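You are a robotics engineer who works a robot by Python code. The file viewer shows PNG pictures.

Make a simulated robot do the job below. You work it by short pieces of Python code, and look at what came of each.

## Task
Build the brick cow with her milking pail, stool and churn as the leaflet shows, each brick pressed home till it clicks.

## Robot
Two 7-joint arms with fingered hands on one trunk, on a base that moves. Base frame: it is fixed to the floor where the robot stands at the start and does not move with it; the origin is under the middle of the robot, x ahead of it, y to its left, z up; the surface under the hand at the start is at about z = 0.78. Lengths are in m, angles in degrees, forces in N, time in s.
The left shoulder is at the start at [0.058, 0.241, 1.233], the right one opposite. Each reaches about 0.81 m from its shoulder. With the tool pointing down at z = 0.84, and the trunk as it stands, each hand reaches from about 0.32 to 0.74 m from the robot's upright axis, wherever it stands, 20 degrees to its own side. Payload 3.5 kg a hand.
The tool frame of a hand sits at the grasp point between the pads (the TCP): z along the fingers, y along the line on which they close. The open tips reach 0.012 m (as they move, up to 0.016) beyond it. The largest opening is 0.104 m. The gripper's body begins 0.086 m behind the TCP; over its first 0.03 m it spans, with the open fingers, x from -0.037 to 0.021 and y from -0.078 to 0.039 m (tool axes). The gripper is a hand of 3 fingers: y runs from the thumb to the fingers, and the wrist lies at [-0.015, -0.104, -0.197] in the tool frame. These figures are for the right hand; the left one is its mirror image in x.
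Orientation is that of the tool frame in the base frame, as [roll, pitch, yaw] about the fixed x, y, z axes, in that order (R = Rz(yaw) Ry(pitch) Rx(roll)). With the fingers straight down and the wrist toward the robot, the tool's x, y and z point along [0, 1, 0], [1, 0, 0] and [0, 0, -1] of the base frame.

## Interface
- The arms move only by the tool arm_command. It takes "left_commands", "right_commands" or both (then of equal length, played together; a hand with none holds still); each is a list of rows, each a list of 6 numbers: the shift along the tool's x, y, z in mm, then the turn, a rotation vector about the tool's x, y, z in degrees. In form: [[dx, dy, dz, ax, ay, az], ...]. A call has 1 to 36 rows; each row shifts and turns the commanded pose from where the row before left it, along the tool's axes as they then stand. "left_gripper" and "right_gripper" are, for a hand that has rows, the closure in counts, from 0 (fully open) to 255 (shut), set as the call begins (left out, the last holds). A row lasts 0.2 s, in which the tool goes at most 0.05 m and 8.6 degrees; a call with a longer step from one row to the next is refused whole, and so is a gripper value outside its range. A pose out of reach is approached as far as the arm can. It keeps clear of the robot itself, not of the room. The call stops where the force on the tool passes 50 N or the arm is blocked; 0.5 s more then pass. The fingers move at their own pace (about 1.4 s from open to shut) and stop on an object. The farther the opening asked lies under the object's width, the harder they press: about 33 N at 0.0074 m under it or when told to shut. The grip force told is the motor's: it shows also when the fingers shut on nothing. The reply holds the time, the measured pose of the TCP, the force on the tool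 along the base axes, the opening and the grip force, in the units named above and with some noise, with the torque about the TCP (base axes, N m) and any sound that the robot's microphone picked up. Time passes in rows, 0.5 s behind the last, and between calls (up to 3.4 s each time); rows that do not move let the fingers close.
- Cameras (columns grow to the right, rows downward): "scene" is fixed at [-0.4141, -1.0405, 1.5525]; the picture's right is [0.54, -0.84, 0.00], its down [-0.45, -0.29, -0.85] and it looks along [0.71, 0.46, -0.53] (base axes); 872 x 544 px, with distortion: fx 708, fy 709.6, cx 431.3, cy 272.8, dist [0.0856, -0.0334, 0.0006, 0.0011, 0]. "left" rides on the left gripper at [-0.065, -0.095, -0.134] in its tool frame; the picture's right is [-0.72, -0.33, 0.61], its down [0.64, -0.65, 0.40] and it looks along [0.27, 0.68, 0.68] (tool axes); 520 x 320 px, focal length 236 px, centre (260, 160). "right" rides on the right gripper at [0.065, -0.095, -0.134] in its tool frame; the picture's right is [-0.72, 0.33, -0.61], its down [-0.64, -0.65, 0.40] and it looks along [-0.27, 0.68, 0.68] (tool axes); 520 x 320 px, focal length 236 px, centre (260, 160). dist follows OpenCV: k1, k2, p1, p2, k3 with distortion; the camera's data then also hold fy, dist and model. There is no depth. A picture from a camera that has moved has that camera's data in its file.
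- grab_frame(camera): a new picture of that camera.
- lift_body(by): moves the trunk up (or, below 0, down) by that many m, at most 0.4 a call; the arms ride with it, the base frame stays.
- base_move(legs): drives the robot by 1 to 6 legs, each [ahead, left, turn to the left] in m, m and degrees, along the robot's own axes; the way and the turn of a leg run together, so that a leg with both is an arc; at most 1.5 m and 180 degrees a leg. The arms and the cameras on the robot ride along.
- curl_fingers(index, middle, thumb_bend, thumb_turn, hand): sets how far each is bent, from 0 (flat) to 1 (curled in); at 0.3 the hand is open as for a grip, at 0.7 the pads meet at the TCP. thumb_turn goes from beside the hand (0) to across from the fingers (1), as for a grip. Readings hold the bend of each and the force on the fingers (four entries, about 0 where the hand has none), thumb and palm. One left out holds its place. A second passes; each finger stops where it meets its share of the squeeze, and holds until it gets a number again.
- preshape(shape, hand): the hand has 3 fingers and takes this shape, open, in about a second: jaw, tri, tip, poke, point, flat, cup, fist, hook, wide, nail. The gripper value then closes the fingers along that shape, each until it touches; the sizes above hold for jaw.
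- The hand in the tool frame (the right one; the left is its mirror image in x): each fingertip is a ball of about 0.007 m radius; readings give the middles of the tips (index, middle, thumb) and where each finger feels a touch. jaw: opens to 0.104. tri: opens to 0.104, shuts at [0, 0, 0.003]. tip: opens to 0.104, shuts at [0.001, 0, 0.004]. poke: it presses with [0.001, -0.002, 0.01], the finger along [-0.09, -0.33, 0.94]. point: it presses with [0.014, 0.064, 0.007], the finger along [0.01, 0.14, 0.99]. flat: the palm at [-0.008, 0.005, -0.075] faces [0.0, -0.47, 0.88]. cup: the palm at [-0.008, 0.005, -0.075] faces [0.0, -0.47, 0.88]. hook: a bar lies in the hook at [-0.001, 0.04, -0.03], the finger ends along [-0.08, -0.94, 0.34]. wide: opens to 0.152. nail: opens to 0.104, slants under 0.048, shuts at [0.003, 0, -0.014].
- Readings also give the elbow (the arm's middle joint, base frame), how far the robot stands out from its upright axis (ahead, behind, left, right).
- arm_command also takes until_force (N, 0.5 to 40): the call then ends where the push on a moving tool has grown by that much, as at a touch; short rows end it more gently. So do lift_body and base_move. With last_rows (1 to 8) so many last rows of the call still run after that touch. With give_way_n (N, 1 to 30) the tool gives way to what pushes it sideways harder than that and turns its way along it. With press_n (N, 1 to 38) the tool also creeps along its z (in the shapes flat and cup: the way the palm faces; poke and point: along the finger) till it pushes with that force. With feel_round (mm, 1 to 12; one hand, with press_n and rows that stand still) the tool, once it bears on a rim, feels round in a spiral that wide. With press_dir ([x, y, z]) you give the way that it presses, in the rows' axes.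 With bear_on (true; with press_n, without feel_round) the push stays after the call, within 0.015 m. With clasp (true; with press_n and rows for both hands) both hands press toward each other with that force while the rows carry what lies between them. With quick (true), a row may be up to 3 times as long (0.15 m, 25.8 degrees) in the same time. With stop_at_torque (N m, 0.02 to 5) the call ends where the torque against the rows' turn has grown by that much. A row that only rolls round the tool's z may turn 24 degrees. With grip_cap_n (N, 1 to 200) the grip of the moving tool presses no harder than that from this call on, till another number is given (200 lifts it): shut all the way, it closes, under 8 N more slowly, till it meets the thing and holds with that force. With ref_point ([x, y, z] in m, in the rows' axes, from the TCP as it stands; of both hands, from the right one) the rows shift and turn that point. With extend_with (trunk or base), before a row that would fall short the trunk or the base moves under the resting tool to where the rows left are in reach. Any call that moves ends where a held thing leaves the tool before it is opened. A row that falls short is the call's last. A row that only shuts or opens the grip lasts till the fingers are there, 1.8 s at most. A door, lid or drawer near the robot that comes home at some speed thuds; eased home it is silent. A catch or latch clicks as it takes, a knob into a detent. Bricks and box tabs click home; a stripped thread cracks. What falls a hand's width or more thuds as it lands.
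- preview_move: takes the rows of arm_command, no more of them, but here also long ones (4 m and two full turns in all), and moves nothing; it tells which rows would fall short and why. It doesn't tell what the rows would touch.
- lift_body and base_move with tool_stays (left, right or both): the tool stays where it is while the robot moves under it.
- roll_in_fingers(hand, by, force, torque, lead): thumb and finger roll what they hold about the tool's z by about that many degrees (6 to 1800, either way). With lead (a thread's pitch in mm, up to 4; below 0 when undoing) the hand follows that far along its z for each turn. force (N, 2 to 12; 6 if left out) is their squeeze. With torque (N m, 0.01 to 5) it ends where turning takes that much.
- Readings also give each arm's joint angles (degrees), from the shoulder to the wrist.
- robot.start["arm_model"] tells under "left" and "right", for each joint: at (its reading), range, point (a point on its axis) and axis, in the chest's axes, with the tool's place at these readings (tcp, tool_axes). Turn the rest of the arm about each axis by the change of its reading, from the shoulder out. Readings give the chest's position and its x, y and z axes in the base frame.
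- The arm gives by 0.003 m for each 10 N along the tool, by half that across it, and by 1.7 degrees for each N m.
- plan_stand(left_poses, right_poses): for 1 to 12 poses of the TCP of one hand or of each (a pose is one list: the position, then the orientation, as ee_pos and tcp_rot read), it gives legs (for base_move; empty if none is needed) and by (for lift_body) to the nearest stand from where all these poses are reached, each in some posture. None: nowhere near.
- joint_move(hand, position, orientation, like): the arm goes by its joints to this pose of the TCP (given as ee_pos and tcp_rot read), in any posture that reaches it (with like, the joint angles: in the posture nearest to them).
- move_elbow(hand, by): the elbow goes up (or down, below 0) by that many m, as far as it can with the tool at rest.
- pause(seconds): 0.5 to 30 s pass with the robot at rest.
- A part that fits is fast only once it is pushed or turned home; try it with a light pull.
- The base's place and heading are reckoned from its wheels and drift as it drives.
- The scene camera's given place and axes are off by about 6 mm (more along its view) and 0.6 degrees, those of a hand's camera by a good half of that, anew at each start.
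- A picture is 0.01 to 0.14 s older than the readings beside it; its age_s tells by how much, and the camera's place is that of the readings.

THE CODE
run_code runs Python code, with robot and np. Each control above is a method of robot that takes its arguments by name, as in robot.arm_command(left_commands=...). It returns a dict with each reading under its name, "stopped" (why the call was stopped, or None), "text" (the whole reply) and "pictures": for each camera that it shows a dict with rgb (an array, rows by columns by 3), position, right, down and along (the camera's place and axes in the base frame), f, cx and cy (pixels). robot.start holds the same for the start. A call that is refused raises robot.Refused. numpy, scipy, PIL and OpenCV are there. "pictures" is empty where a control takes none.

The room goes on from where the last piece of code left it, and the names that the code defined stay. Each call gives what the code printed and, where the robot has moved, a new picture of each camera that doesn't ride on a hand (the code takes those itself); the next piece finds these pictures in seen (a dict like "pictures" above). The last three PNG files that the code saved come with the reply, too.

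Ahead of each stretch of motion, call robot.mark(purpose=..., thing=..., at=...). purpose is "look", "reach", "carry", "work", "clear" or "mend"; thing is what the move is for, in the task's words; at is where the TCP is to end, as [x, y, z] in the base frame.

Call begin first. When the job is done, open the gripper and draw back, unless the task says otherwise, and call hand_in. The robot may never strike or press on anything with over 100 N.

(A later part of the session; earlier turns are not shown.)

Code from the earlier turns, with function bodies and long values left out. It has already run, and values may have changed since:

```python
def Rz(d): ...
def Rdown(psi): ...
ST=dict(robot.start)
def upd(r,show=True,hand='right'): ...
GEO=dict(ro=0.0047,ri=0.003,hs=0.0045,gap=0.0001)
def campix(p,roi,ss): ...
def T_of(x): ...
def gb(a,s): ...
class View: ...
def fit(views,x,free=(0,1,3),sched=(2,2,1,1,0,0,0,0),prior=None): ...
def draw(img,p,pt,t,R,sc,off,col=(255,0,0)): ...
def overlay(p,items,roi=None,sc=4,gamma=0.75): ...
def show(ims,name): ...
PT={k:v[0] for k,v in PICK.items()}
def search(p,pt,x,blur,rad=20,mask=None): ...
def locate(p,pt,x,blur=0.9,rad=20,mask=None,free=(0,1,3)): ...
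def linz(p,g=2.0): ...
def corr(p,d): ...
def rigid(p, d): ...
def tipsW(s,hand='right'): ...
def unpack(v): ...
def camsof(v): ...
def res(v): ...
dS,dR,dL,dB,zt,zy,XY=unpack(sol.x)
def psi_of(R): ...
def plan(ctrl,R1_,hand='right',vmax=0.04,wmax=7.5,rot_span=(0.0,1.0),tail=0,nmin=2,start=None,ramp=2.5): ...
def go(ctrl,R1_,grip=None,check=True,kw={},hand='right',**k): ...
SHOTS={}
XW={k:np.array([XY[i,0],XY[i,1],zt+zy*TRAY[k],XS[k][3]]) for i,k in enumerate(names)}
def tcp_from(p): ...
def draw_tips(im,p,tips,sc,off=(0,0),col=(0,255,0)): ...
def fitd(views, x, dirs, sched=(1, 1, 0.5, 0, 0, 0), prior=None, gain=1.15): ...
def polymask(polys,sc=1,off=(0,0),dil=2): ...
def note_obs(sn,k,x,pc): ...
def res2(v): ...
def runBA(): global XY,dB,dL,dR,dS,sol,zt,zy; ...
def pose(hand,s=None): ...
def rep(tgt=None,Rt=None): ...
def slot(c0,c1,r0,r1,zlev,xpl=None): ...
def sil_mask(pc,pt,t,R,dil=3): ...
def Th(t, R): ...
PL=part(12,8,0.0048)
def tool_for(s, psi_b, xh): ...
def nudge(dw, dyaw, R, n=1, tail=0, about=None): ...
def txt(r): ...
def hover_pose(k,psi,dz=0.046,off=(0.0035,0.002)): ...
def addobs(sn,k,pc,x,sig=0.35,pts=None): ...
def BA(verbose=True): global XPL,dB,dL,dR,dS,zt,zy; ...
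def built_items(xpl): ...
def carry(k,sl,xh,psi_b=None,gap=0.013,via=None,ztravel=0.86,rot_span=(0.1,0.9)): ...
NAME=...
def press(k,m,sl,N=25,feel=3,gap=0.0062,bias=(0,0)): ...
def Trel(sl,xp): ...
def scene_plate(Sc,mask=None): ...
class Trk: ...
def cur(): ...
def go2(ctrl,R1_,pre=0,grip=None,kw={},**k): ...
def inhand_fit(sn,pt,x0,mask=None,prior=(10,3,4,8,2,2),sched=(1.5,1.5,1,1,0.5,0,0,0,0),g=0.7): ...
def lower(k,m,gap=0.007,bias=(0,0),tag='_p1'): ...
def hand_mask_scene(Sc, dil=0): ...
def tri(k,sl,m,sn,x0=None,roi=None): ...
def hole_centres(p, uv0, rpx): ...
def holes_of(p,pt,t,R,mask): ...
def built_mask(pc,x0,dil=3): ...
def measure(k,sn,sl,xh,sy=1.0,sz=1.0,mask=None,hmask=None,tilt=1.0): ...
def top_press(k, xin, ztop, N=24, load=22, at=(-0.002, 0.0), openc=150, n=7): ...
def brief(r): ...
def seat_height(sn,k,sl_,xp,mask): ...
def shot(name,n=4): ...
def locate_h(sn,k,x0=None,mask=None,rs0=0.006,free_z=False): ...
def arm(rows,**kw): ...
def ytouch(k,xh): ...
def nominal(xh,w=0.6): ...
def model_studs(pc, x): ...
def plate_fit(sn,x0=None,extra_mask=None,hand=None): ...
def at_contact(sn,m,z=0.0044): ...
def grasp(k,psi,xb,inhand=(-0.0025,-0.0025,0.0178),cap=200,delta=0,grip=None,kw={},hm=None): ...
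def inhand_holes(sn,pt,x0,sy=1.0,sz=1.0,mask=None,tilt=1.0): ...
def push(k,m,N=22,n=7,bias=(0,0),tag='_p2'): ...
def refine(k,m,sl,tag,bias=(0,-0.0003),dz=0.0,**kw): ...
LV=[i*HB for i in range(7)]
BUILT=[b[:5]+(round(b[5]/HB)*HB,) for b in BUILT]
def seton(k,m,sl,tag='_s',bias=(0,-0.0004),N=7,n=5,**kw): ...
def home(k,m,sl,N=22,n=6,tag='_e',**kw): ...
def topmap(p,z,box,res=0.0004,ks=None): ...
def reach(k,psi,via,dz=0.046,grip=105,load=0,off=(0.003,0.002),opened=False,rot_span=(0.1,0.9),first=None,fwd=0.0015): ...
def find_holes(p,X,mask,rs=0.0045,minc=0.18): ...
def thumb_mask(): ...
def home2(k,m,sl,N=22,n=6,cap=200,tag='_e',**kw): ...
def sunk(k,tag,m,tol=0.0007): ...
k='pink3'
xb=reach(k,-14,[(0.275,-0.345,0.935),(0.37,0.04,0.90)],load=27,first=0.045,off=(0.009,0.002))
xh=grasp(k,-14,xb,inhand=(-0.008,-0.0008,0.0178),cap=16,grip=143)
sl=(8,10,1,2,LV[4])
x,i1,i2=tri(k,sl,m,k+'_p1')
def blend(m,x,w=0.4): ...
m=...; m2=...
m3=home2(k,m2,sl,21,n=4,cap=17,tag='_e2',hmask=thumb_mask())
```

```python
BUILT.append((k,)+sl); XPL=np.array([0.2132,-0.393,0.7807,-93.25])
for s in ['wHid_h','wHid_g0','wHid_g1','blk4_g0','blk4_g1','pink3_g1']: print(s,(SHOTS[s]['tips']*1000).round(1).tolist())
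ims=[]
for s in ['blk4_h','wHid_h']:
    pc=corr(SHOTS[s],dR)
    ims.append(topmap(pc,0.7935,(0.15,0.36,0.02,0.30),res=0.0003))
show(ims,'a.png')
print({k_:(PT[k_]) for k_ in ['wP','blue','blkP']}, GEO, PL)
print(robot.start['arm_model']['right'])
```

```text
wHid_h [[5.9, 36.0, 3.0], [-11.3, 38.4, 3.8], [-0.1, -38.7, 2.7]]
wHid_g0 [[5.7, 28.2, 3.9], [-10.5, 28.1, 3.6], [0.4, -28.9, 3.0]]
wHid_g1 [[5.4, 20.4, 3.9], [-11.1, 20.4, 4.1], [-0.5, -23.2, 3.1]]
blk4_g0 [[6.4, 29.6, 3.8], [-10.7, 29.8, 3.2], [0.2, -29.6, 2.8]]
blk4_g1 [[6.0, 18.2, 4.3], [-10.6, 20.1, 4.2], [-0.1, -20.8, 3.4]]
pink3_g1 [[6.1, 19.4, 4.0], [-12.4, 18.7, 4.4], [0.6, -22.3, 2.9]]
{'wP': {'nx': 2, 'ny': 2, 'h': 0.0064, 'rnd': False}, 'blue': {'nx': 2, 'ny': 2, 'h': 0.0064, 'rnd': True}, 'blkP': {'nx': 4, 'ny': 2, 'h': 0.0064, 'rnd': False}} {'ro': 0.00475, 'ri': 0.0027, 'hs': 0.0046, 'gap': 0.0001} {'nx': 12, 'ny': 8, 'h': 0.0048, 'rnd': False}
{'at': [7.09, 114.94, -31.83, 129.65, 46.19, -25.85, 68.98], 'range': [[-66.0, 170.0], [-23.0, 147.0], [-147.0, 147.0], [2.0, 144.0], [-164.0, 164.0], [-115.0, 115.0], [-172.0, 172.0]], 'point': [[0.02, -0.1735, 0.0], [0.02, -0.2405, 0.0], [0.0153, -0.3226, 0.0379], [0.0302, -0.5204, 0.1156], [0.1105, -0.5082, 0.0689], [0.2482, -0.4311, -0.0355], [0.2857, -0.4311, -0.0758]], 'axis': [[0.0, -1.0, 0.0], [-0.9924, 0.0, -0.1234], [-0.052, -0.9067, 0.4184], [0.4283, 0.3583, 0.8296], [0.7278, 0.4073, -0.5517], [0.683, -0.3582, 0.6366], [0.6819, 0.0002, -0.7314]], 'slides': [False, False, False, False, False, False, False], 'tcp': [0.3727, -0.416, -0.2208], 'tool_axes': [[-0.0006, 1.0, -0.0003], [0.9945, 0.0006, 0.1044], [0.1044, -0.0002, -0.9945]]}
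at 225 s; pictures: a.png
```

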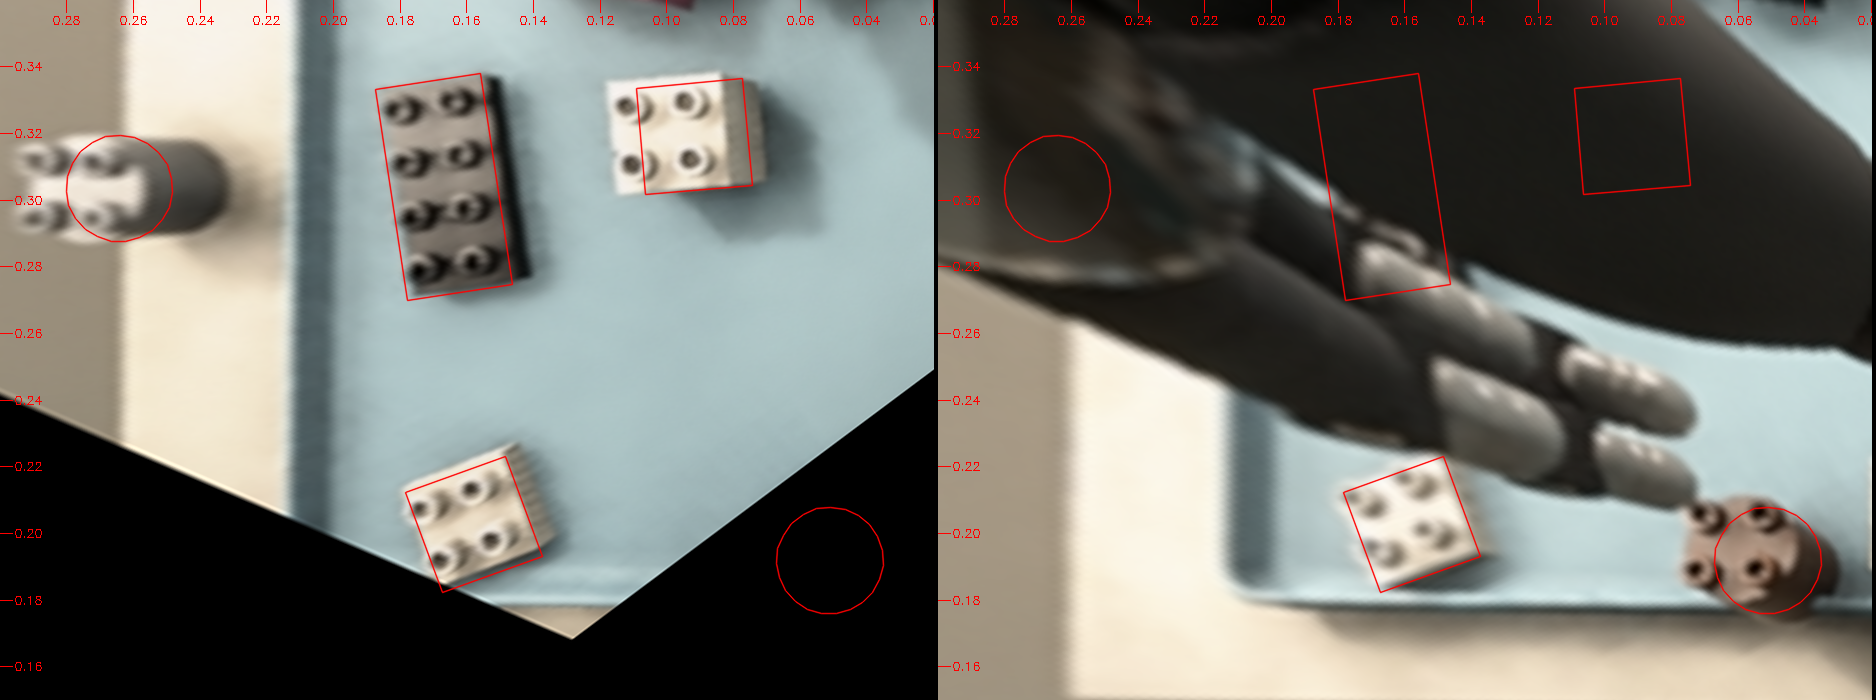

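```python
k='wP'; XW['wP']=np.array([0.2035,0.159,0.7856,20.5])
xb=reach(k,108.5,[(0.268,-0.35,0.94),(0.27,-0.1,0.925),(0.222,0.11,0.895)],load=20,first=0.04,off=(-0.001,0.0),dz=0.036,fwd=0.001)
pc=corr(SHOTS[k+'_h'],dR)
show([overlay(pc,[(PT[k],xb)],(80,60,340,320),4),topmap(pc,0.7935,(0.15,0.27,0.10,0.24),res=0.00016)],'a.png')
```

```text
t 226.3 stop: None heard: None F [0.0, 0.1, 1.2] w 0.0464 gf 0.2 q [-44.9, 26.3, 74.4, 95.8, 70.7, -62.3, -24.5]
  rows 23 dev [[-1.9, -1.4, -2.2], [-2.0, 0.6, -2.3]]
t 231.4 stop: None heard: None F [0.2, -0.3, -0.6] w 0.0603 gf 0.0 q [19.4, 38.5, -32.8, 114.6, 63.1, -71.9, -38.8]
tcp [0.2025 0.1589 0.8375] psi 108.57 tilt [-0.13 -0.1 ] err mm [-2.  -0.4 -2.3] rot err [-0.1   0.13  0.07]
wP_h wP [ 0.2051  0.1599  0.7856 21.2186] d [ 1.6  0.9 -0.   0.7] n 3 res [0.1  0.11 0.09]
wP_h wP [ 0.2051  0.1601  0.7854 21.2223] d [ 1.6  1.1 -0.2  0.7] n 3 res [0.09 0.12 0.09]
at 231 s; pictures: scene, a.png
```

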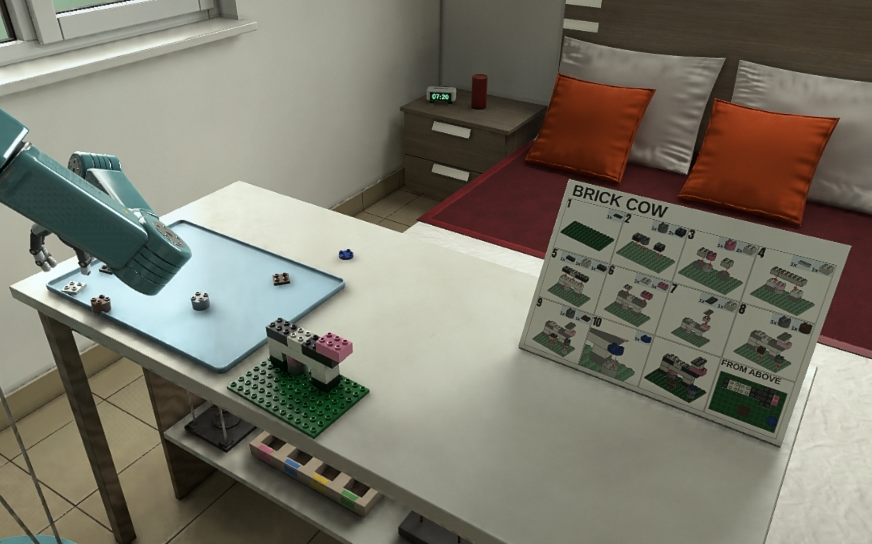

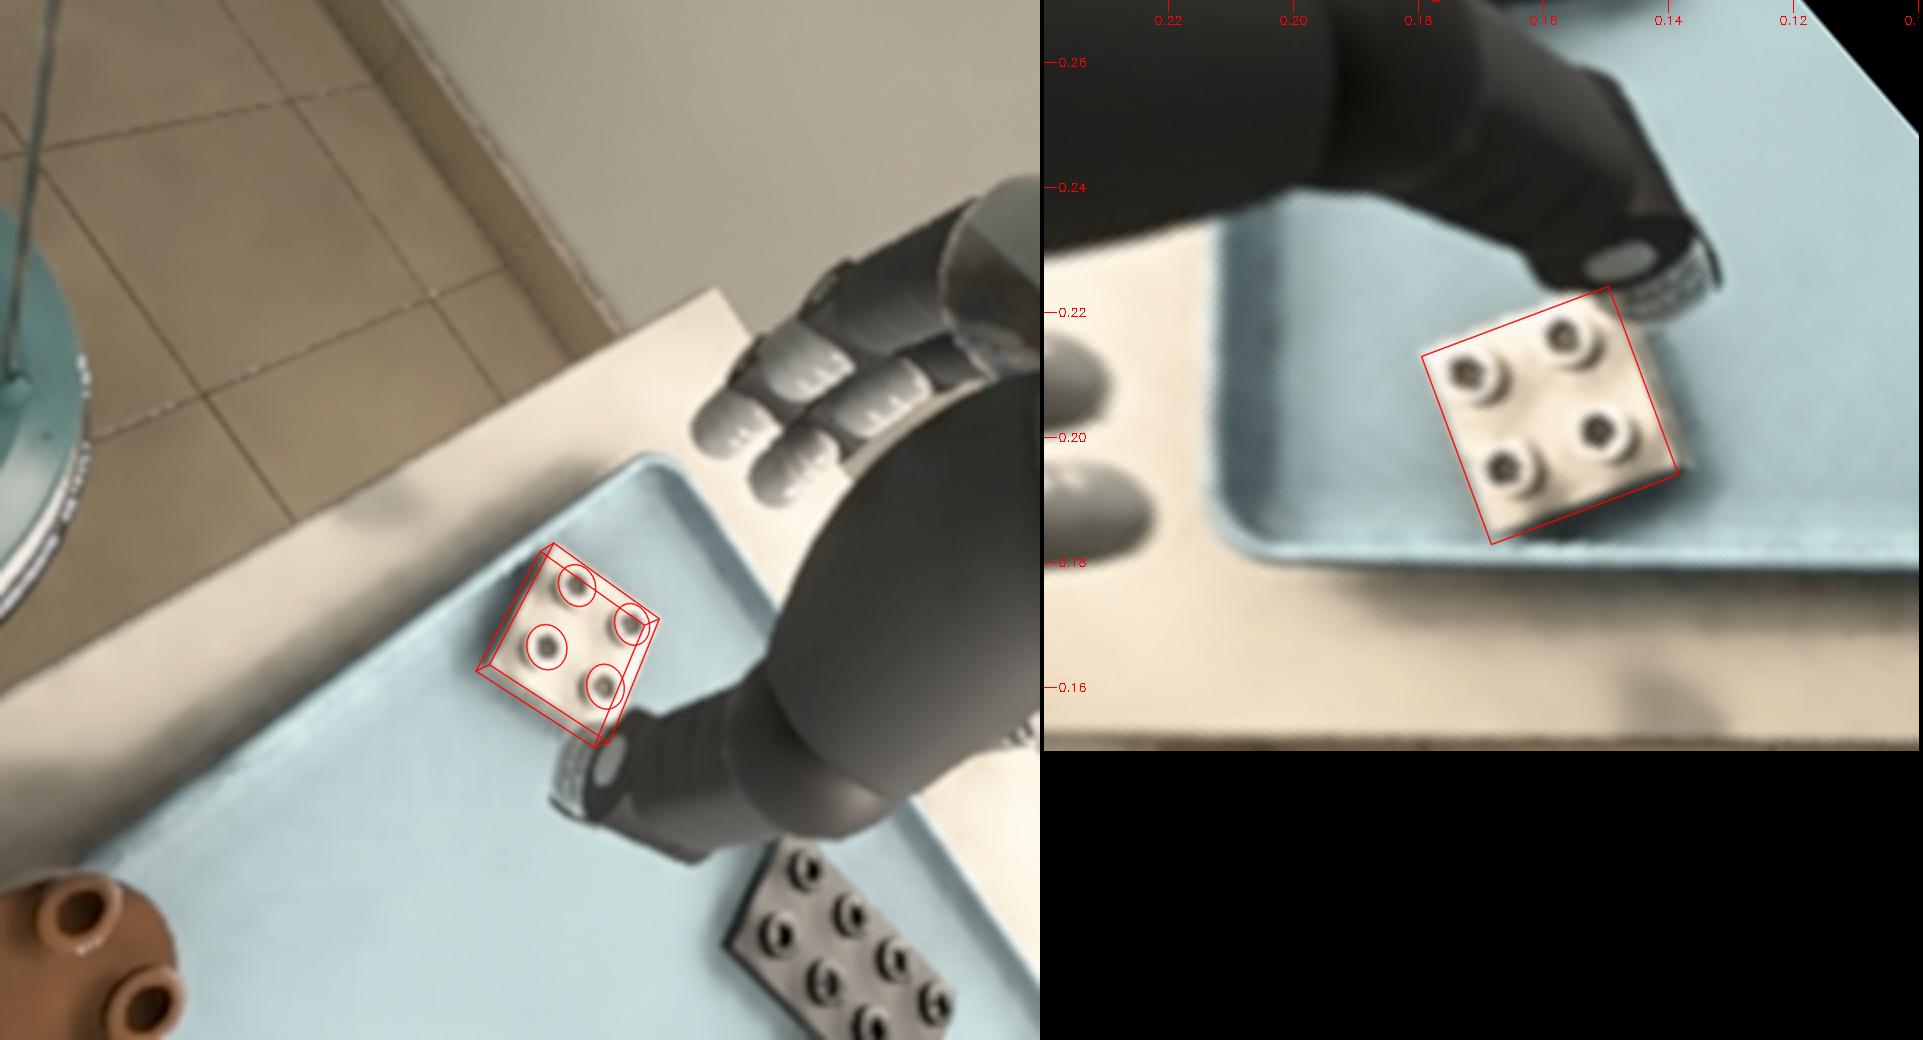

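```python
def down_to(k,psi,xb,inhand,grip,delta=0,per=90):
    t,R=cur(); psi=xb[3]+per*np.round((psi-xb[3])/per)+delta; Rg=Rdown(psi)
    tg=xb[:3]-Rg@np.array(inhand)
    r=go2([(tg[0],tg[1],tg[2]+0.55*(t[2]-tg[2])),(tg[0],tg[1],tg[2]+0.008),tg],Rg,vmax=0.014,rot_span=(0,0.5),grip=grip,tail=2); brief(r); rep(tg,Rg)
    print('  meanF',r.get('right_mean force'),'tips',r['right_fingertips'])
    shot(k+'_g0',4); return r
r=down_to(k,109,xb,(0.001,0.0,0.0104),153,delta=-2)
pc=corr(SHOTS[k+'_g0'],dR); xb2=locate_h(k+'_g0',k,x0=xb,mask=thumb_mask(),rs0=0.003)
show([overlay(pc,[(PT[k],xb2)],(140,100,330,310),5,gamma=0.9)],'a.png')
```

```text
rows 8 dev [[1.4, 0.3, 0.3], [1.9, -1.1, 1.0]]
t 233.4 stop: None heard: None F [0.2, 0.7, 3.3] w 0.042 gf 0.1 q [18.2, 36.7, -34.6, 107.4, 62.5, -67.4, -45.0]
  touch [None, None, [4.5, -31.3, 12.0]] ff [0.2, 0.1, 0.1, 0.0, 2.2, 0.1]
tcp [0.2069 0.1601 0.7964] psi 109.09 tilt [-0.11 -0.06] err mm [ 0.9 -0.2  0.4] rot err [-0.06  0.11 -0.13]
  meanF [-0.33, 0.53, 2.67] tips [[0.0053, 0.0285, 0.0039], [-0.0106, 0.0277, 0.0047], [-0.0004, -0.0273, 0.0029]]
wP_g0 wP [ 0.2048  0.1587  0.7856 21.0448] d [ 1.3 -0.3 -0.   0.5] n 4 res [0.08 0.12 0.01 0.28]
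at 233 s; pictures: scene, a.png
```

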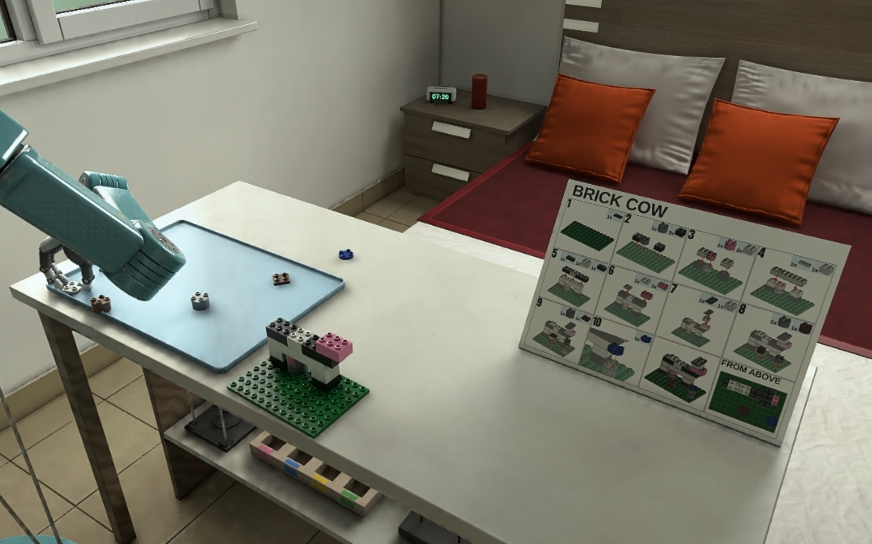

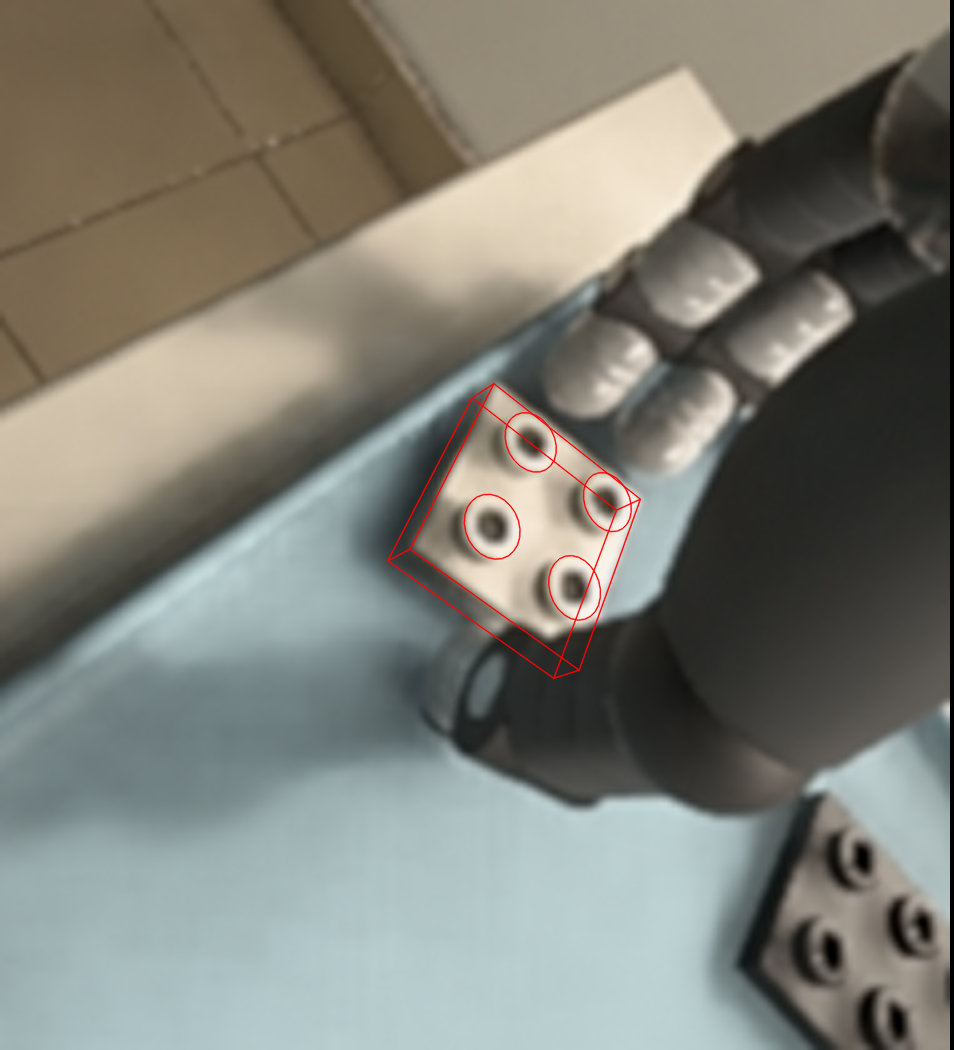

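```python
def shut(k,xh0,cap=12,hm=None):
    r=arm([[0]*6],right_gripper=255,grip_cap_n=cap); brief(r); print('  tips',r['right_fingertips']); t,R=cur()
    shot(k+'_g1',5)
    xh=inhand_holes(k+'_g1',PT[k],np.array(xh0,float),2.0,0.7,thumb_mask() if hm is None else hm)
    t,R=tcp_from(SHOTS[k+'_g1']); grasp.im=overlay(corr(SHOTS[k+'_g1'],dR),[(PT[k],Th(t,R)(xh))],(140,120,330,310),5,gamma=0.9)
    return xh
xh=shut(k,[0.001,-0.001,0.0115,-2,0,0],12); show(grasp.im,'a.png')
```

```text
t 234.1 stop: None heard: None F [1.4, -2.0, 4.6] w 0.0339 gf 0.1 q [18.3, 36.8, -34.6, 107.5, 62.5, -67.5, -44.9]
  touch [None, None, [4.3, -30.0, 11.7]] ff [0.0, 0.1, 0.0, 0.0, 4.5, 0.1]
  tips [[0.0068, 0.0219, 0.0043], [-0.0115, 0.0223, 0.0037], [0.0002, -0.0255, 0.0032]]
wP_g1 in hand [ 3.08 -2.62 11.57  1.96 -0.09 -0.06] n 3 res [0.01 0.02 0.05]
at 234 s; pictures: scene, a.png
```

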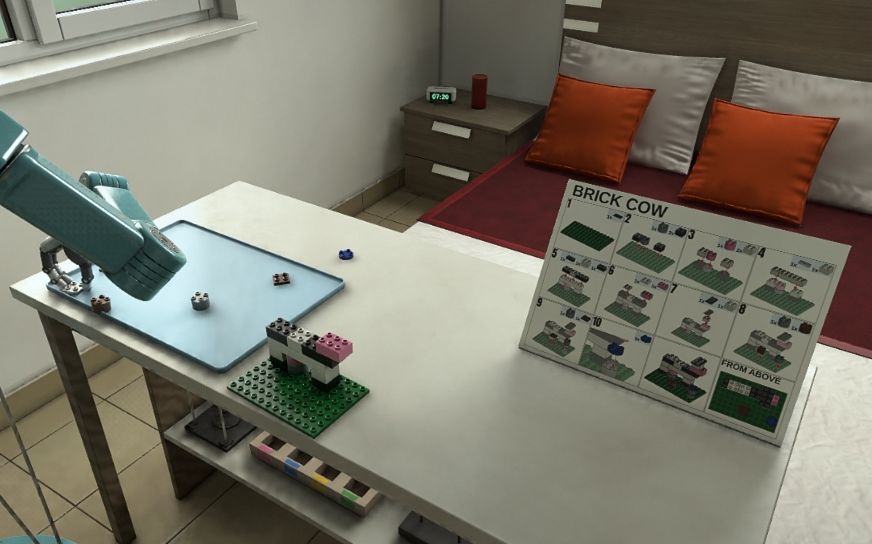

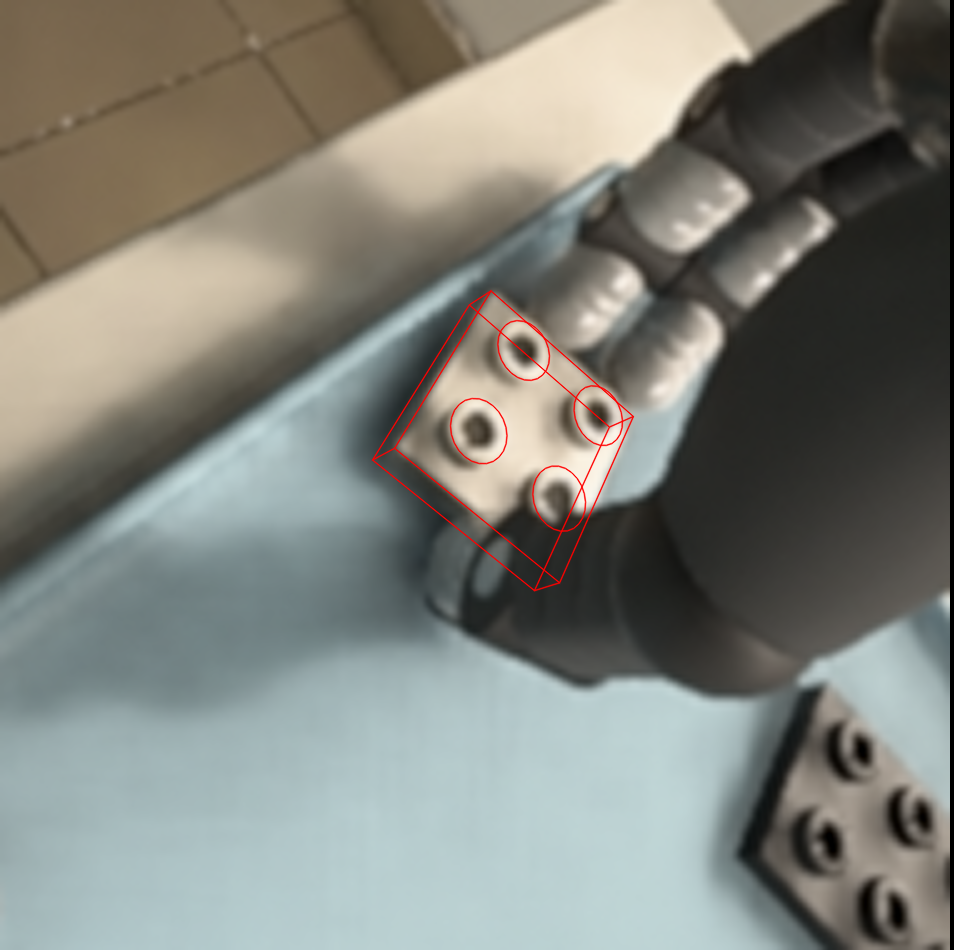

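```python
print(ST['text'][:1500] if 'text' in ST else ST.keys())
shot(k+'_g2',4); show(overlay(corr(SHOTS[k+'_g2'],dR),[],(140,120,330,310),5,gamma=0.9),'a.png')
```

```text
clock: 234.1
left_ee_pos: [0.2207, 0.3554, 0.9948]
left_tcp_rot: [-176.8, -0.1, 120.2]
left_contact_force: [-0.5, 0.3, 0.2]
left_mean force: [0.25, 0.26, 0.28]
left_wrist_torque: [-0.05, 0.0, -0.02]
left_gripper_width: 0.1036
left_gripper_force: 0.0
left_shape: jaw
left_bend: [0.3, 0.3, 0.3, 0.97]
left_finger forces: [0.0, 0.0, 0.0, 0.1, 0.0, 0.1]
left_fingertips: [[-0.0055, 0.0575, 0.0028], [0.0114, 0.0591, 0.0046], [0.0, -0.0592, 0.002]]
left_joint angles: [49.3, 1.8, -45.1, 107.4, 8.6, -112.7, 47.8]
left_elbow: [-0.0571, 0.439, 1.0301]
right_ee_pos: [0.2073, 0.1588, 0.7984]
right_tcp_rot: [-179.8, -0.2, -160.9]
right_contact_force: [1.4, -2.0, 4.6]
right_mean force: [0.18, -0.56, 3.13]
right_wrist_torque: [-0.18, -0.04, -0.03]
right_gripper_width: 0.0339
right_gripper_force: 0.1
right_shape: jaw
right_bend: [0.59, 0.59, 0.56, 1.0]
right_finger forces: [0.0, 0.1, 0.0, 0.0, 4.5, 0.1]
right_fingertips: [[0.0068, 0.0219, 0.0043], [-0.0115, 0.0223, 0.0037], [0.0002, -0.0255, 0.0032]]
right_touch: [-, -, [0.0043, -0.03, 0.0117]]
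right_joint angles: [18.3, 36.8, -34.6, 107.5, 62.5, -67.5, -44.9]
right_elbow: [0.1337, -0.1885, 0.9955]
right joints allow a turn about the tool's z of: [90.0, -180.0]
trunk travel left (down, up): [-0.331, 0.424]
robot x, y, heading: [-0.1836, 0.099, 30.1]
stands out: [0.557, 0.24, 0.307, 0.485]
chest position: [-0.152, 0.118, 1.2384]
chest axes: [[0.8601, 0.4996, -0.1036], [-0.5023, 0.8647, 0.0], [0.0896, 0.052, 0.9946]]
at 234 s; pictures: a.png
```

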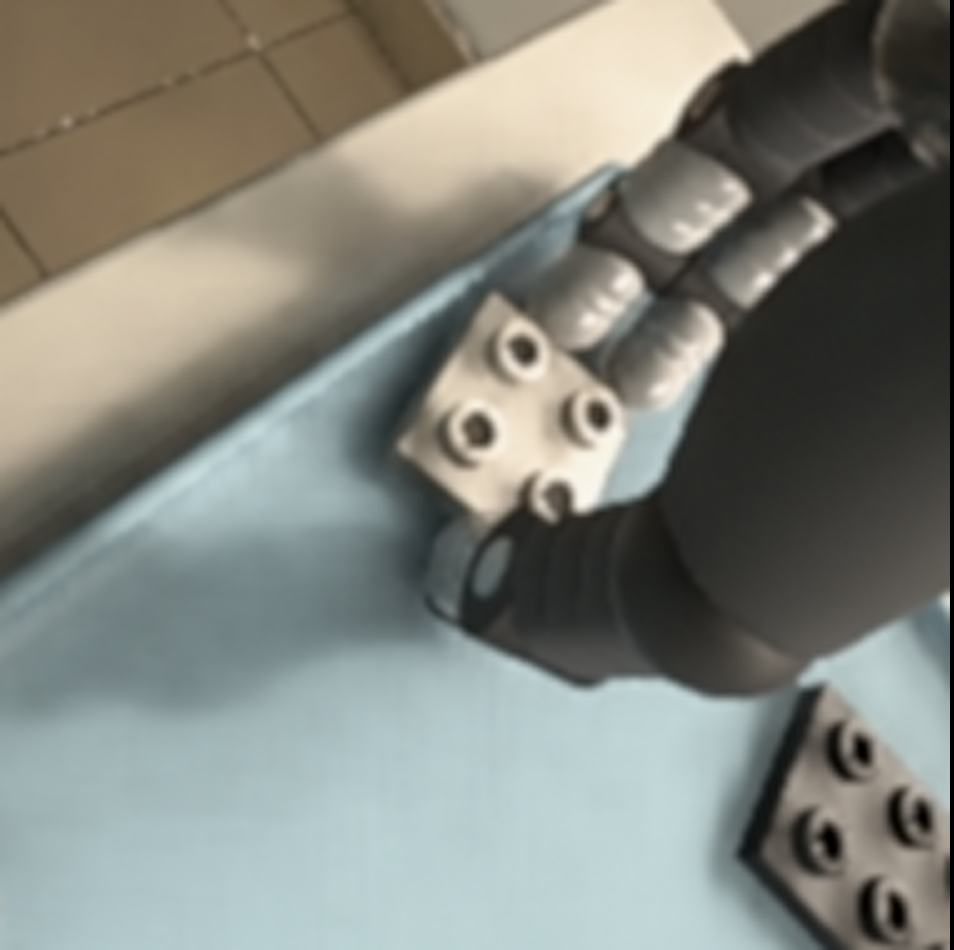

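```python
r=arm([[0.7,0,-1.2,0,0,0],[0.8,0,-0.6,0,0,0],[0]*6,[0]*6,[0]*6],right_gripper=255,grip_cap_n=12); brief(r); print('  tips',r['right_fingertips'],r.get('right_mean force')); rep()
shot(k+'_g1',5)
xh=inhand_holes(k+'_g1',PT[k],np.array([0.0015,-0.001,0.0118,1,0,0]),1.5,0.7,thumb_mask())
t,R=tcp_from(SHOTS[k+'_g1']); show(overlay(corr(SHOTS[k+'_g1'],dR),[(PT[k],Th(t,R)(xh))],(140,120,330,310),5,gamma=0.9),'a.png')
```

```text
t 235.6 stop: None heard: None F [-0.3, 1.2, 2.0] w 0.0267 gf 4.8 q [18.0, 37.0, -34.5, 108.1, 62.5, -67.4, -44.6]
  touch [[6.1, 13.6, 6.8], [-11.4, 13.8, 6.9], [0.4, -17.6, 6.9]] ff [1.8, 2.2, 0.0, 0.0, 2.9, 0.0]
  tips [[0.0059, 0.0181, 0.0034], [-0.0109, 0.0181, 0.0045], [0.0001, -0.021, 0.0011]] [0.26, 0.66, 2.2]
tcp [0.2045 0.1595 0.7988] psi 108.94 tilt [-0.17 -0.1 ]
wP_g1 in hand [ 2.61 -2.55 12.12  1.81  0.32  0.1 ] n 3 res [0.08 0.14 0.08]
at 236 s; pictures: scene, a.png
```

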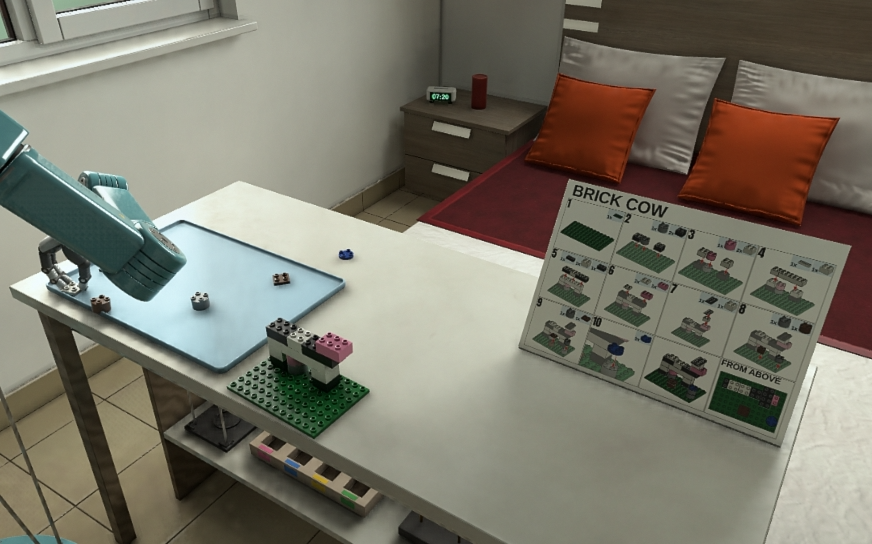

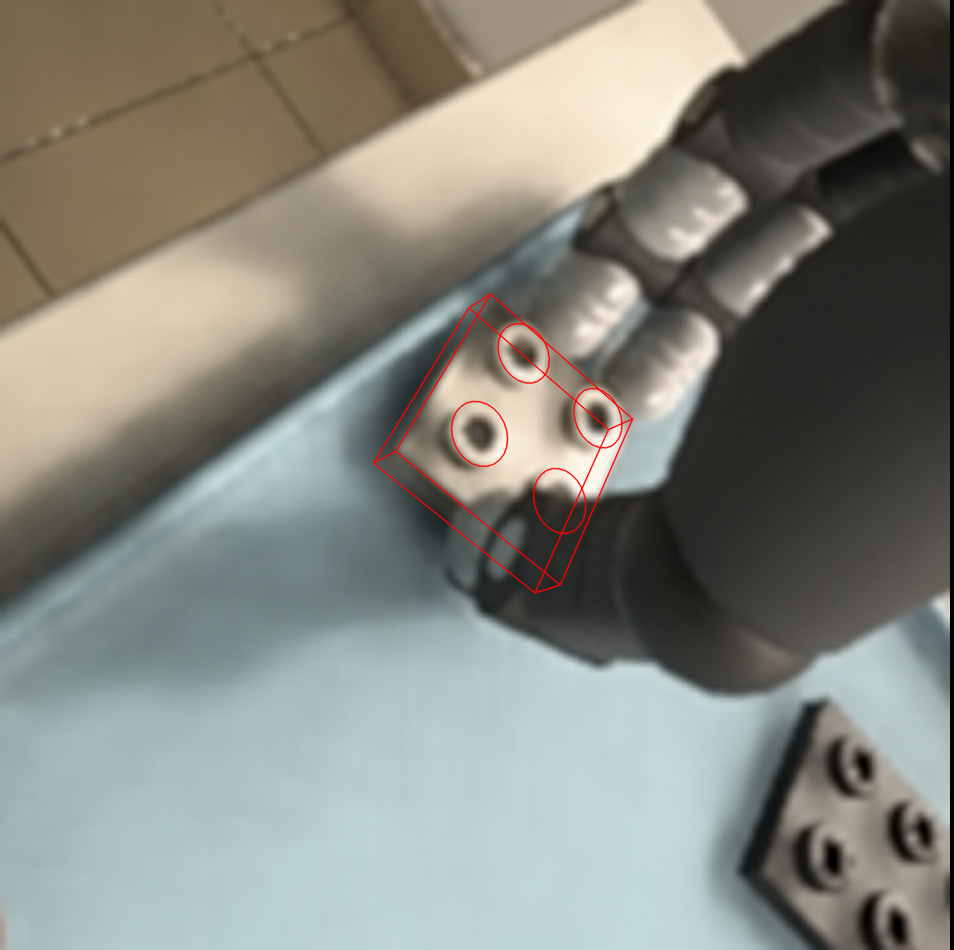

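```python
robot.mark(purpose='carry',thing=NAME[k],at=[float(v) for v in slot(2,3,1,2,LV[4])+[0,0,0.013]])
r=arm([[0,0,-2,0,0,0],[0,0,-4,0,0,0],[0,0,-3,0,0,0],[0]*6]); brief(r); print('  tips',r['right_fingertips']); rep()
shot(k+'_g2',5)
xh2=inhand_holes(k+'_g2',PT[k],xh,1.5,0.7,thumb_mask(),tilt=3)
t,R=tcp_from(SHOTS[k+'_g2']); show(overlay(corr(SHOTS[k+'_g2'],dR),[(PT[k],Th(t,R)(xh2))],(140,120,330,310),5,gamma=0.9),'a.png')
```

```text
t 236.8 stop: stopped in row 4 (right hand): the held thing left the tool; the commanded pose is now the measured one heard: None F [0.1, -0.4, -0.6] w 0.0149 gf 0.0 q [18.3, 37.3, -34.3, 109.1, 62.7, -68.2, -43.7]
  tips [[0.0064, 0.014, 0.0043], [-0.0114, 0.0135, 0.0037], [-0.0004, -0.015, 0.0033]]
tcp [0.2061 0.1591 0.8062] psi 108.99 tilt [-0.13 -0.08]
wP_g2 in hand [ 3.58 -6.75 12.64 -1.25 -0.33  4.66] n 3 res [0.39 0.84 0.11]
at 237 s; pictures: scene, a.png
```

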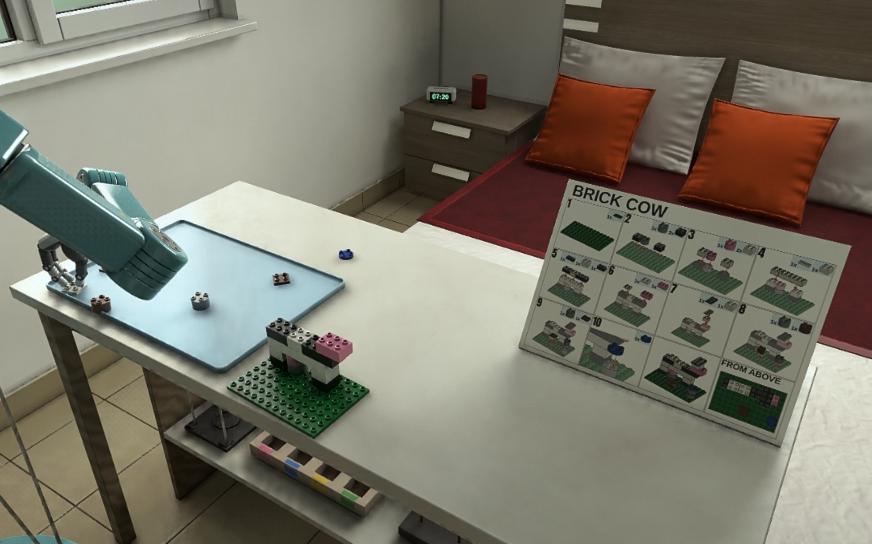

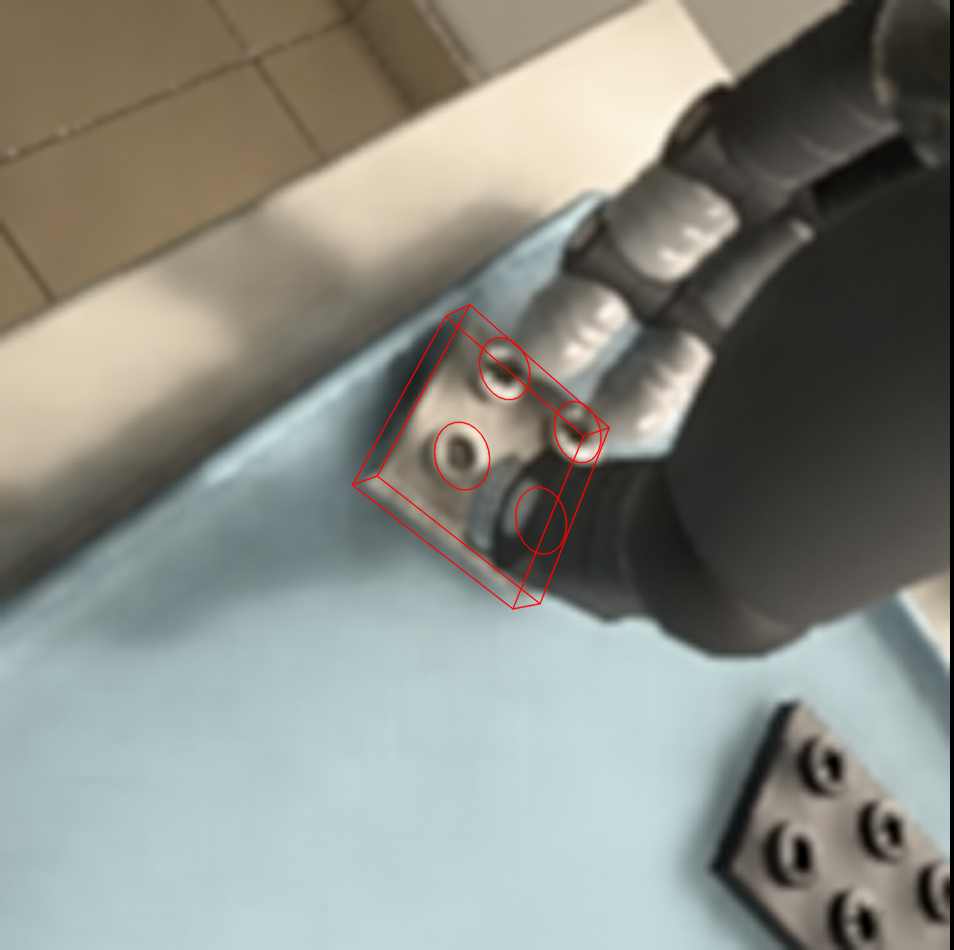

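```python
t,R=cur(); robot.mark(purpose='mend',thing=NAME[k],at=[0.205,0.159,0.797])
r=arm([[0,0,-6,0,0,0],[0,0,-9,0,0,0]],right_gripper=150); brief(r)
r=upd(robot.preshape(shape='nail',hand='right'),show=False); brief(r); print(r['right_fingertips'])
r=arm([[0]*6],right_gripper=150); brief(r); print(r['right_fingertips'],r['right_bend']); rep()
shot(k+'_n0',5); xb=locate_h(k+'_n0',k,x0=xb,mask=np.zeros((320,520),bool),rs0=0.004)
show(overlay(corr(SHOTS[k+'_n0'],dR),[(PT[k],xb)],(100,60,400,310),4,gamma=0.9),'a.png')
```

```text
t 237.7 stop: None heard: None F [-0.1, -0.5, 0.1] w 0.0432 gf 0.0 q [19.3, 38.0, -33.8, 111.4, 63.2, -70.0, -41.6]
t 238.6 stop: None heard: None F [-0.7, -0.1, -0.3] w 0.0915 gf 0.1 q [19.3, 38.0, -33.8, 111.4, 63.2, -70.0, -41.6]
[[0.0011, 0.0563, 0.0033], [-0.0093, -0.0037, -0.0429], [0.0002, -0.0584, 0.0015]]
t 240.8 stop: None heard: None F [0.1, -0.7, -0.4] w 0.0424 gf 0.0 q [19.3, 38.0, -33.8, 111.4, 63.2, -70.0, -41.6]
[[0.001, 0.0278, -0.0144], [-0.0093, -0.0035, -0.0469], [0.0011, -0.0292, -0.0151]] [0.63, 0.93, 0.41, 1.0]
tcp [0.206  0.159  0.8211] psi 108.96 tilt [-0.12 -0.1 ]
wP_n0 wP [ 0.2058  0.1553  0.7856 21.0528] d [ 2.3 -3.7  0.   0.6] n 4 res [0.23 0.1  1.35 0.2 ]
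at 241 s; pictures: scene, a.png
```

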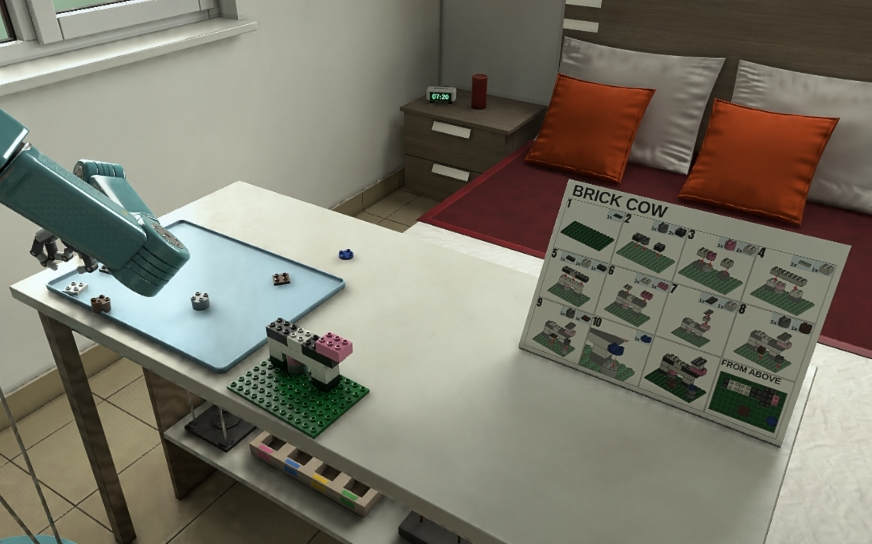

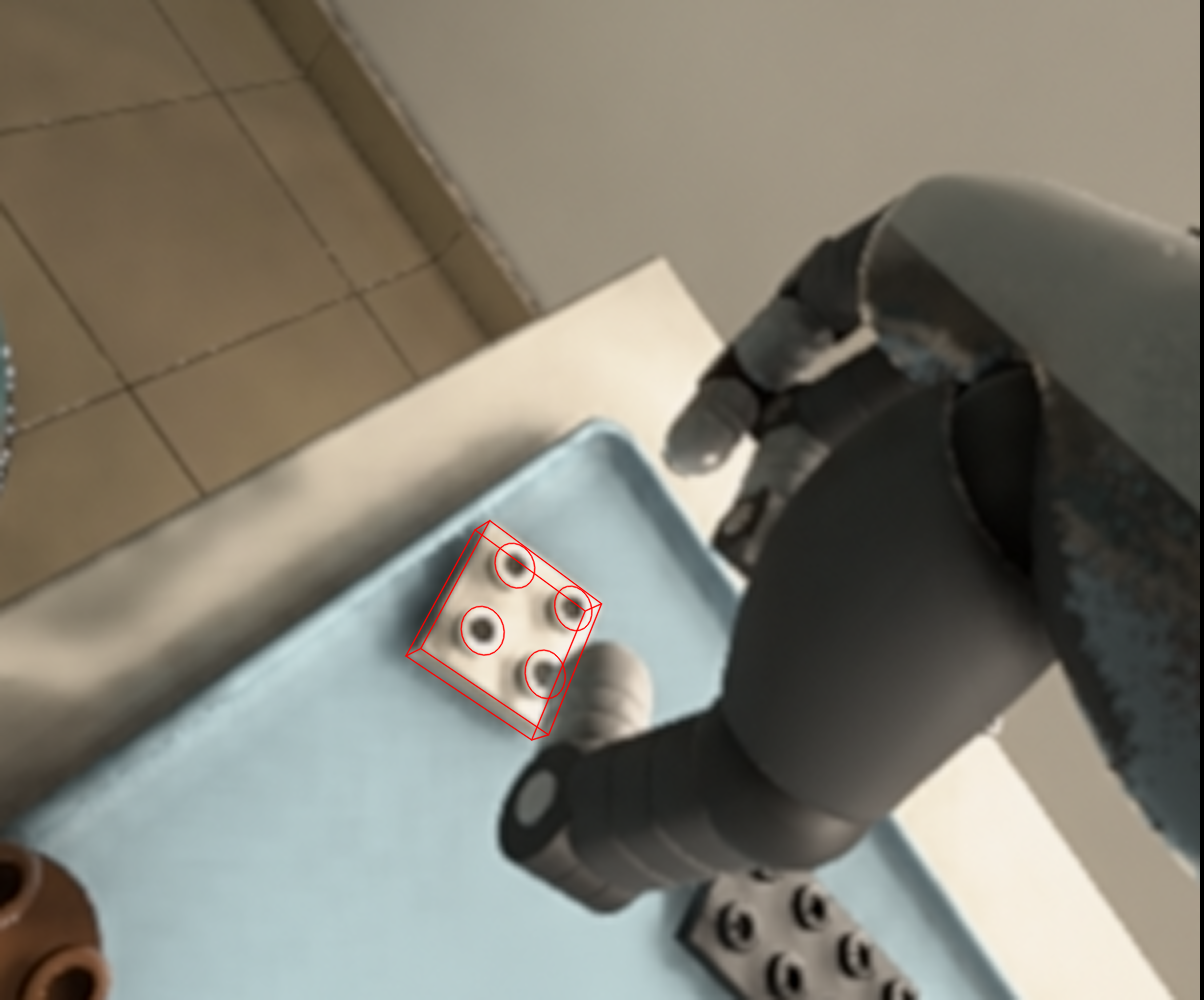

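```python
def nail_down(k,psi,xb,per=90,mid=(0.001,-0.0007),delta=0):
    t,R=cur(); psi=xb[3]+per*np.round((psi-xb[3])/per)+delta; Rg=Rdown(psi)
    tg=xb[:3]-Rg@np.array([mid[0],mid[1],-0.0025])
    r=go2([(tg[0],tg[1],tg[2]+0.55*(t[2]-tg[2])),(tg[0],tg[1],tg[2]+0.008),tg],Rg,vmax=0.016,rot_span=(0,0.5)); brief(r); rep(tg,Rg)
    r=arm([[0]*6]*2,press_n=3); brief(r); rep(); print('  meanF',r.get('right_mean force'),'tips',r['right_fingertips'])
    shot(k+'_n1',4); return r
r=nail_down(k,111,xb)
xb2=locate_h(k+'_n1',k,x0=xb,mask=np.zeros((320,520),bool),rs0=0.003)
t,R=cur(); print('in hand',(R.T@(xb2[:3]-t)*1000).round(1))
show(overlay(corr(SHOTS[k+'_n1'],dR),[(PT[k],xb2)],(140,100,360,310),5,gamma=0.9),'a.png')
```

```text
rows 5 dev [[0.5, 1.0, -0.4], [0.2, 0.3, 0.4]]
t 242.2 stop: None heard: None F [-0.5, -1.2, -1.2] w 0.0428 gf 0.0 q [18.1, 36.6, -35.7, 104.6, 64.0, -66.2, -49.3]
tcp [0.2066 0.1565 0.7831] psi 111.05 tilt [-0.04 -0.03] err mm [0.1 0.2 0. ] rot err [-0.03  0.04  0.  ]
t 242.8 stop: None heard: None F [0.9, -0.7, -0.3] w 0.0428 gf 0.1 q [18.1, 36.5, -35.8, 104.3, 64.0, -66.0, -49.5]
tcp [0.2059 0.1562 0.781 ] psi 111.12 tilt [-0.16 -0.14]
  meanF [-0.04, 0.0, 0.37] tips [[0.001, 0.0278, -0.0144], [-0.0093, -0.0035, -0.0469], [0.0011, -0.0292, -0.0151]]
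wP_n1 wP [ 0.2054  0.1556  0.7856 21.828 ] d [ 1.9 -3.4  0.   1.3] n 4 res [0.13 0.35 0.46 4.4 ]
in hand [ 0.8 -0.3 -4.6]
at 243 s; pictures: scene, a.png
```

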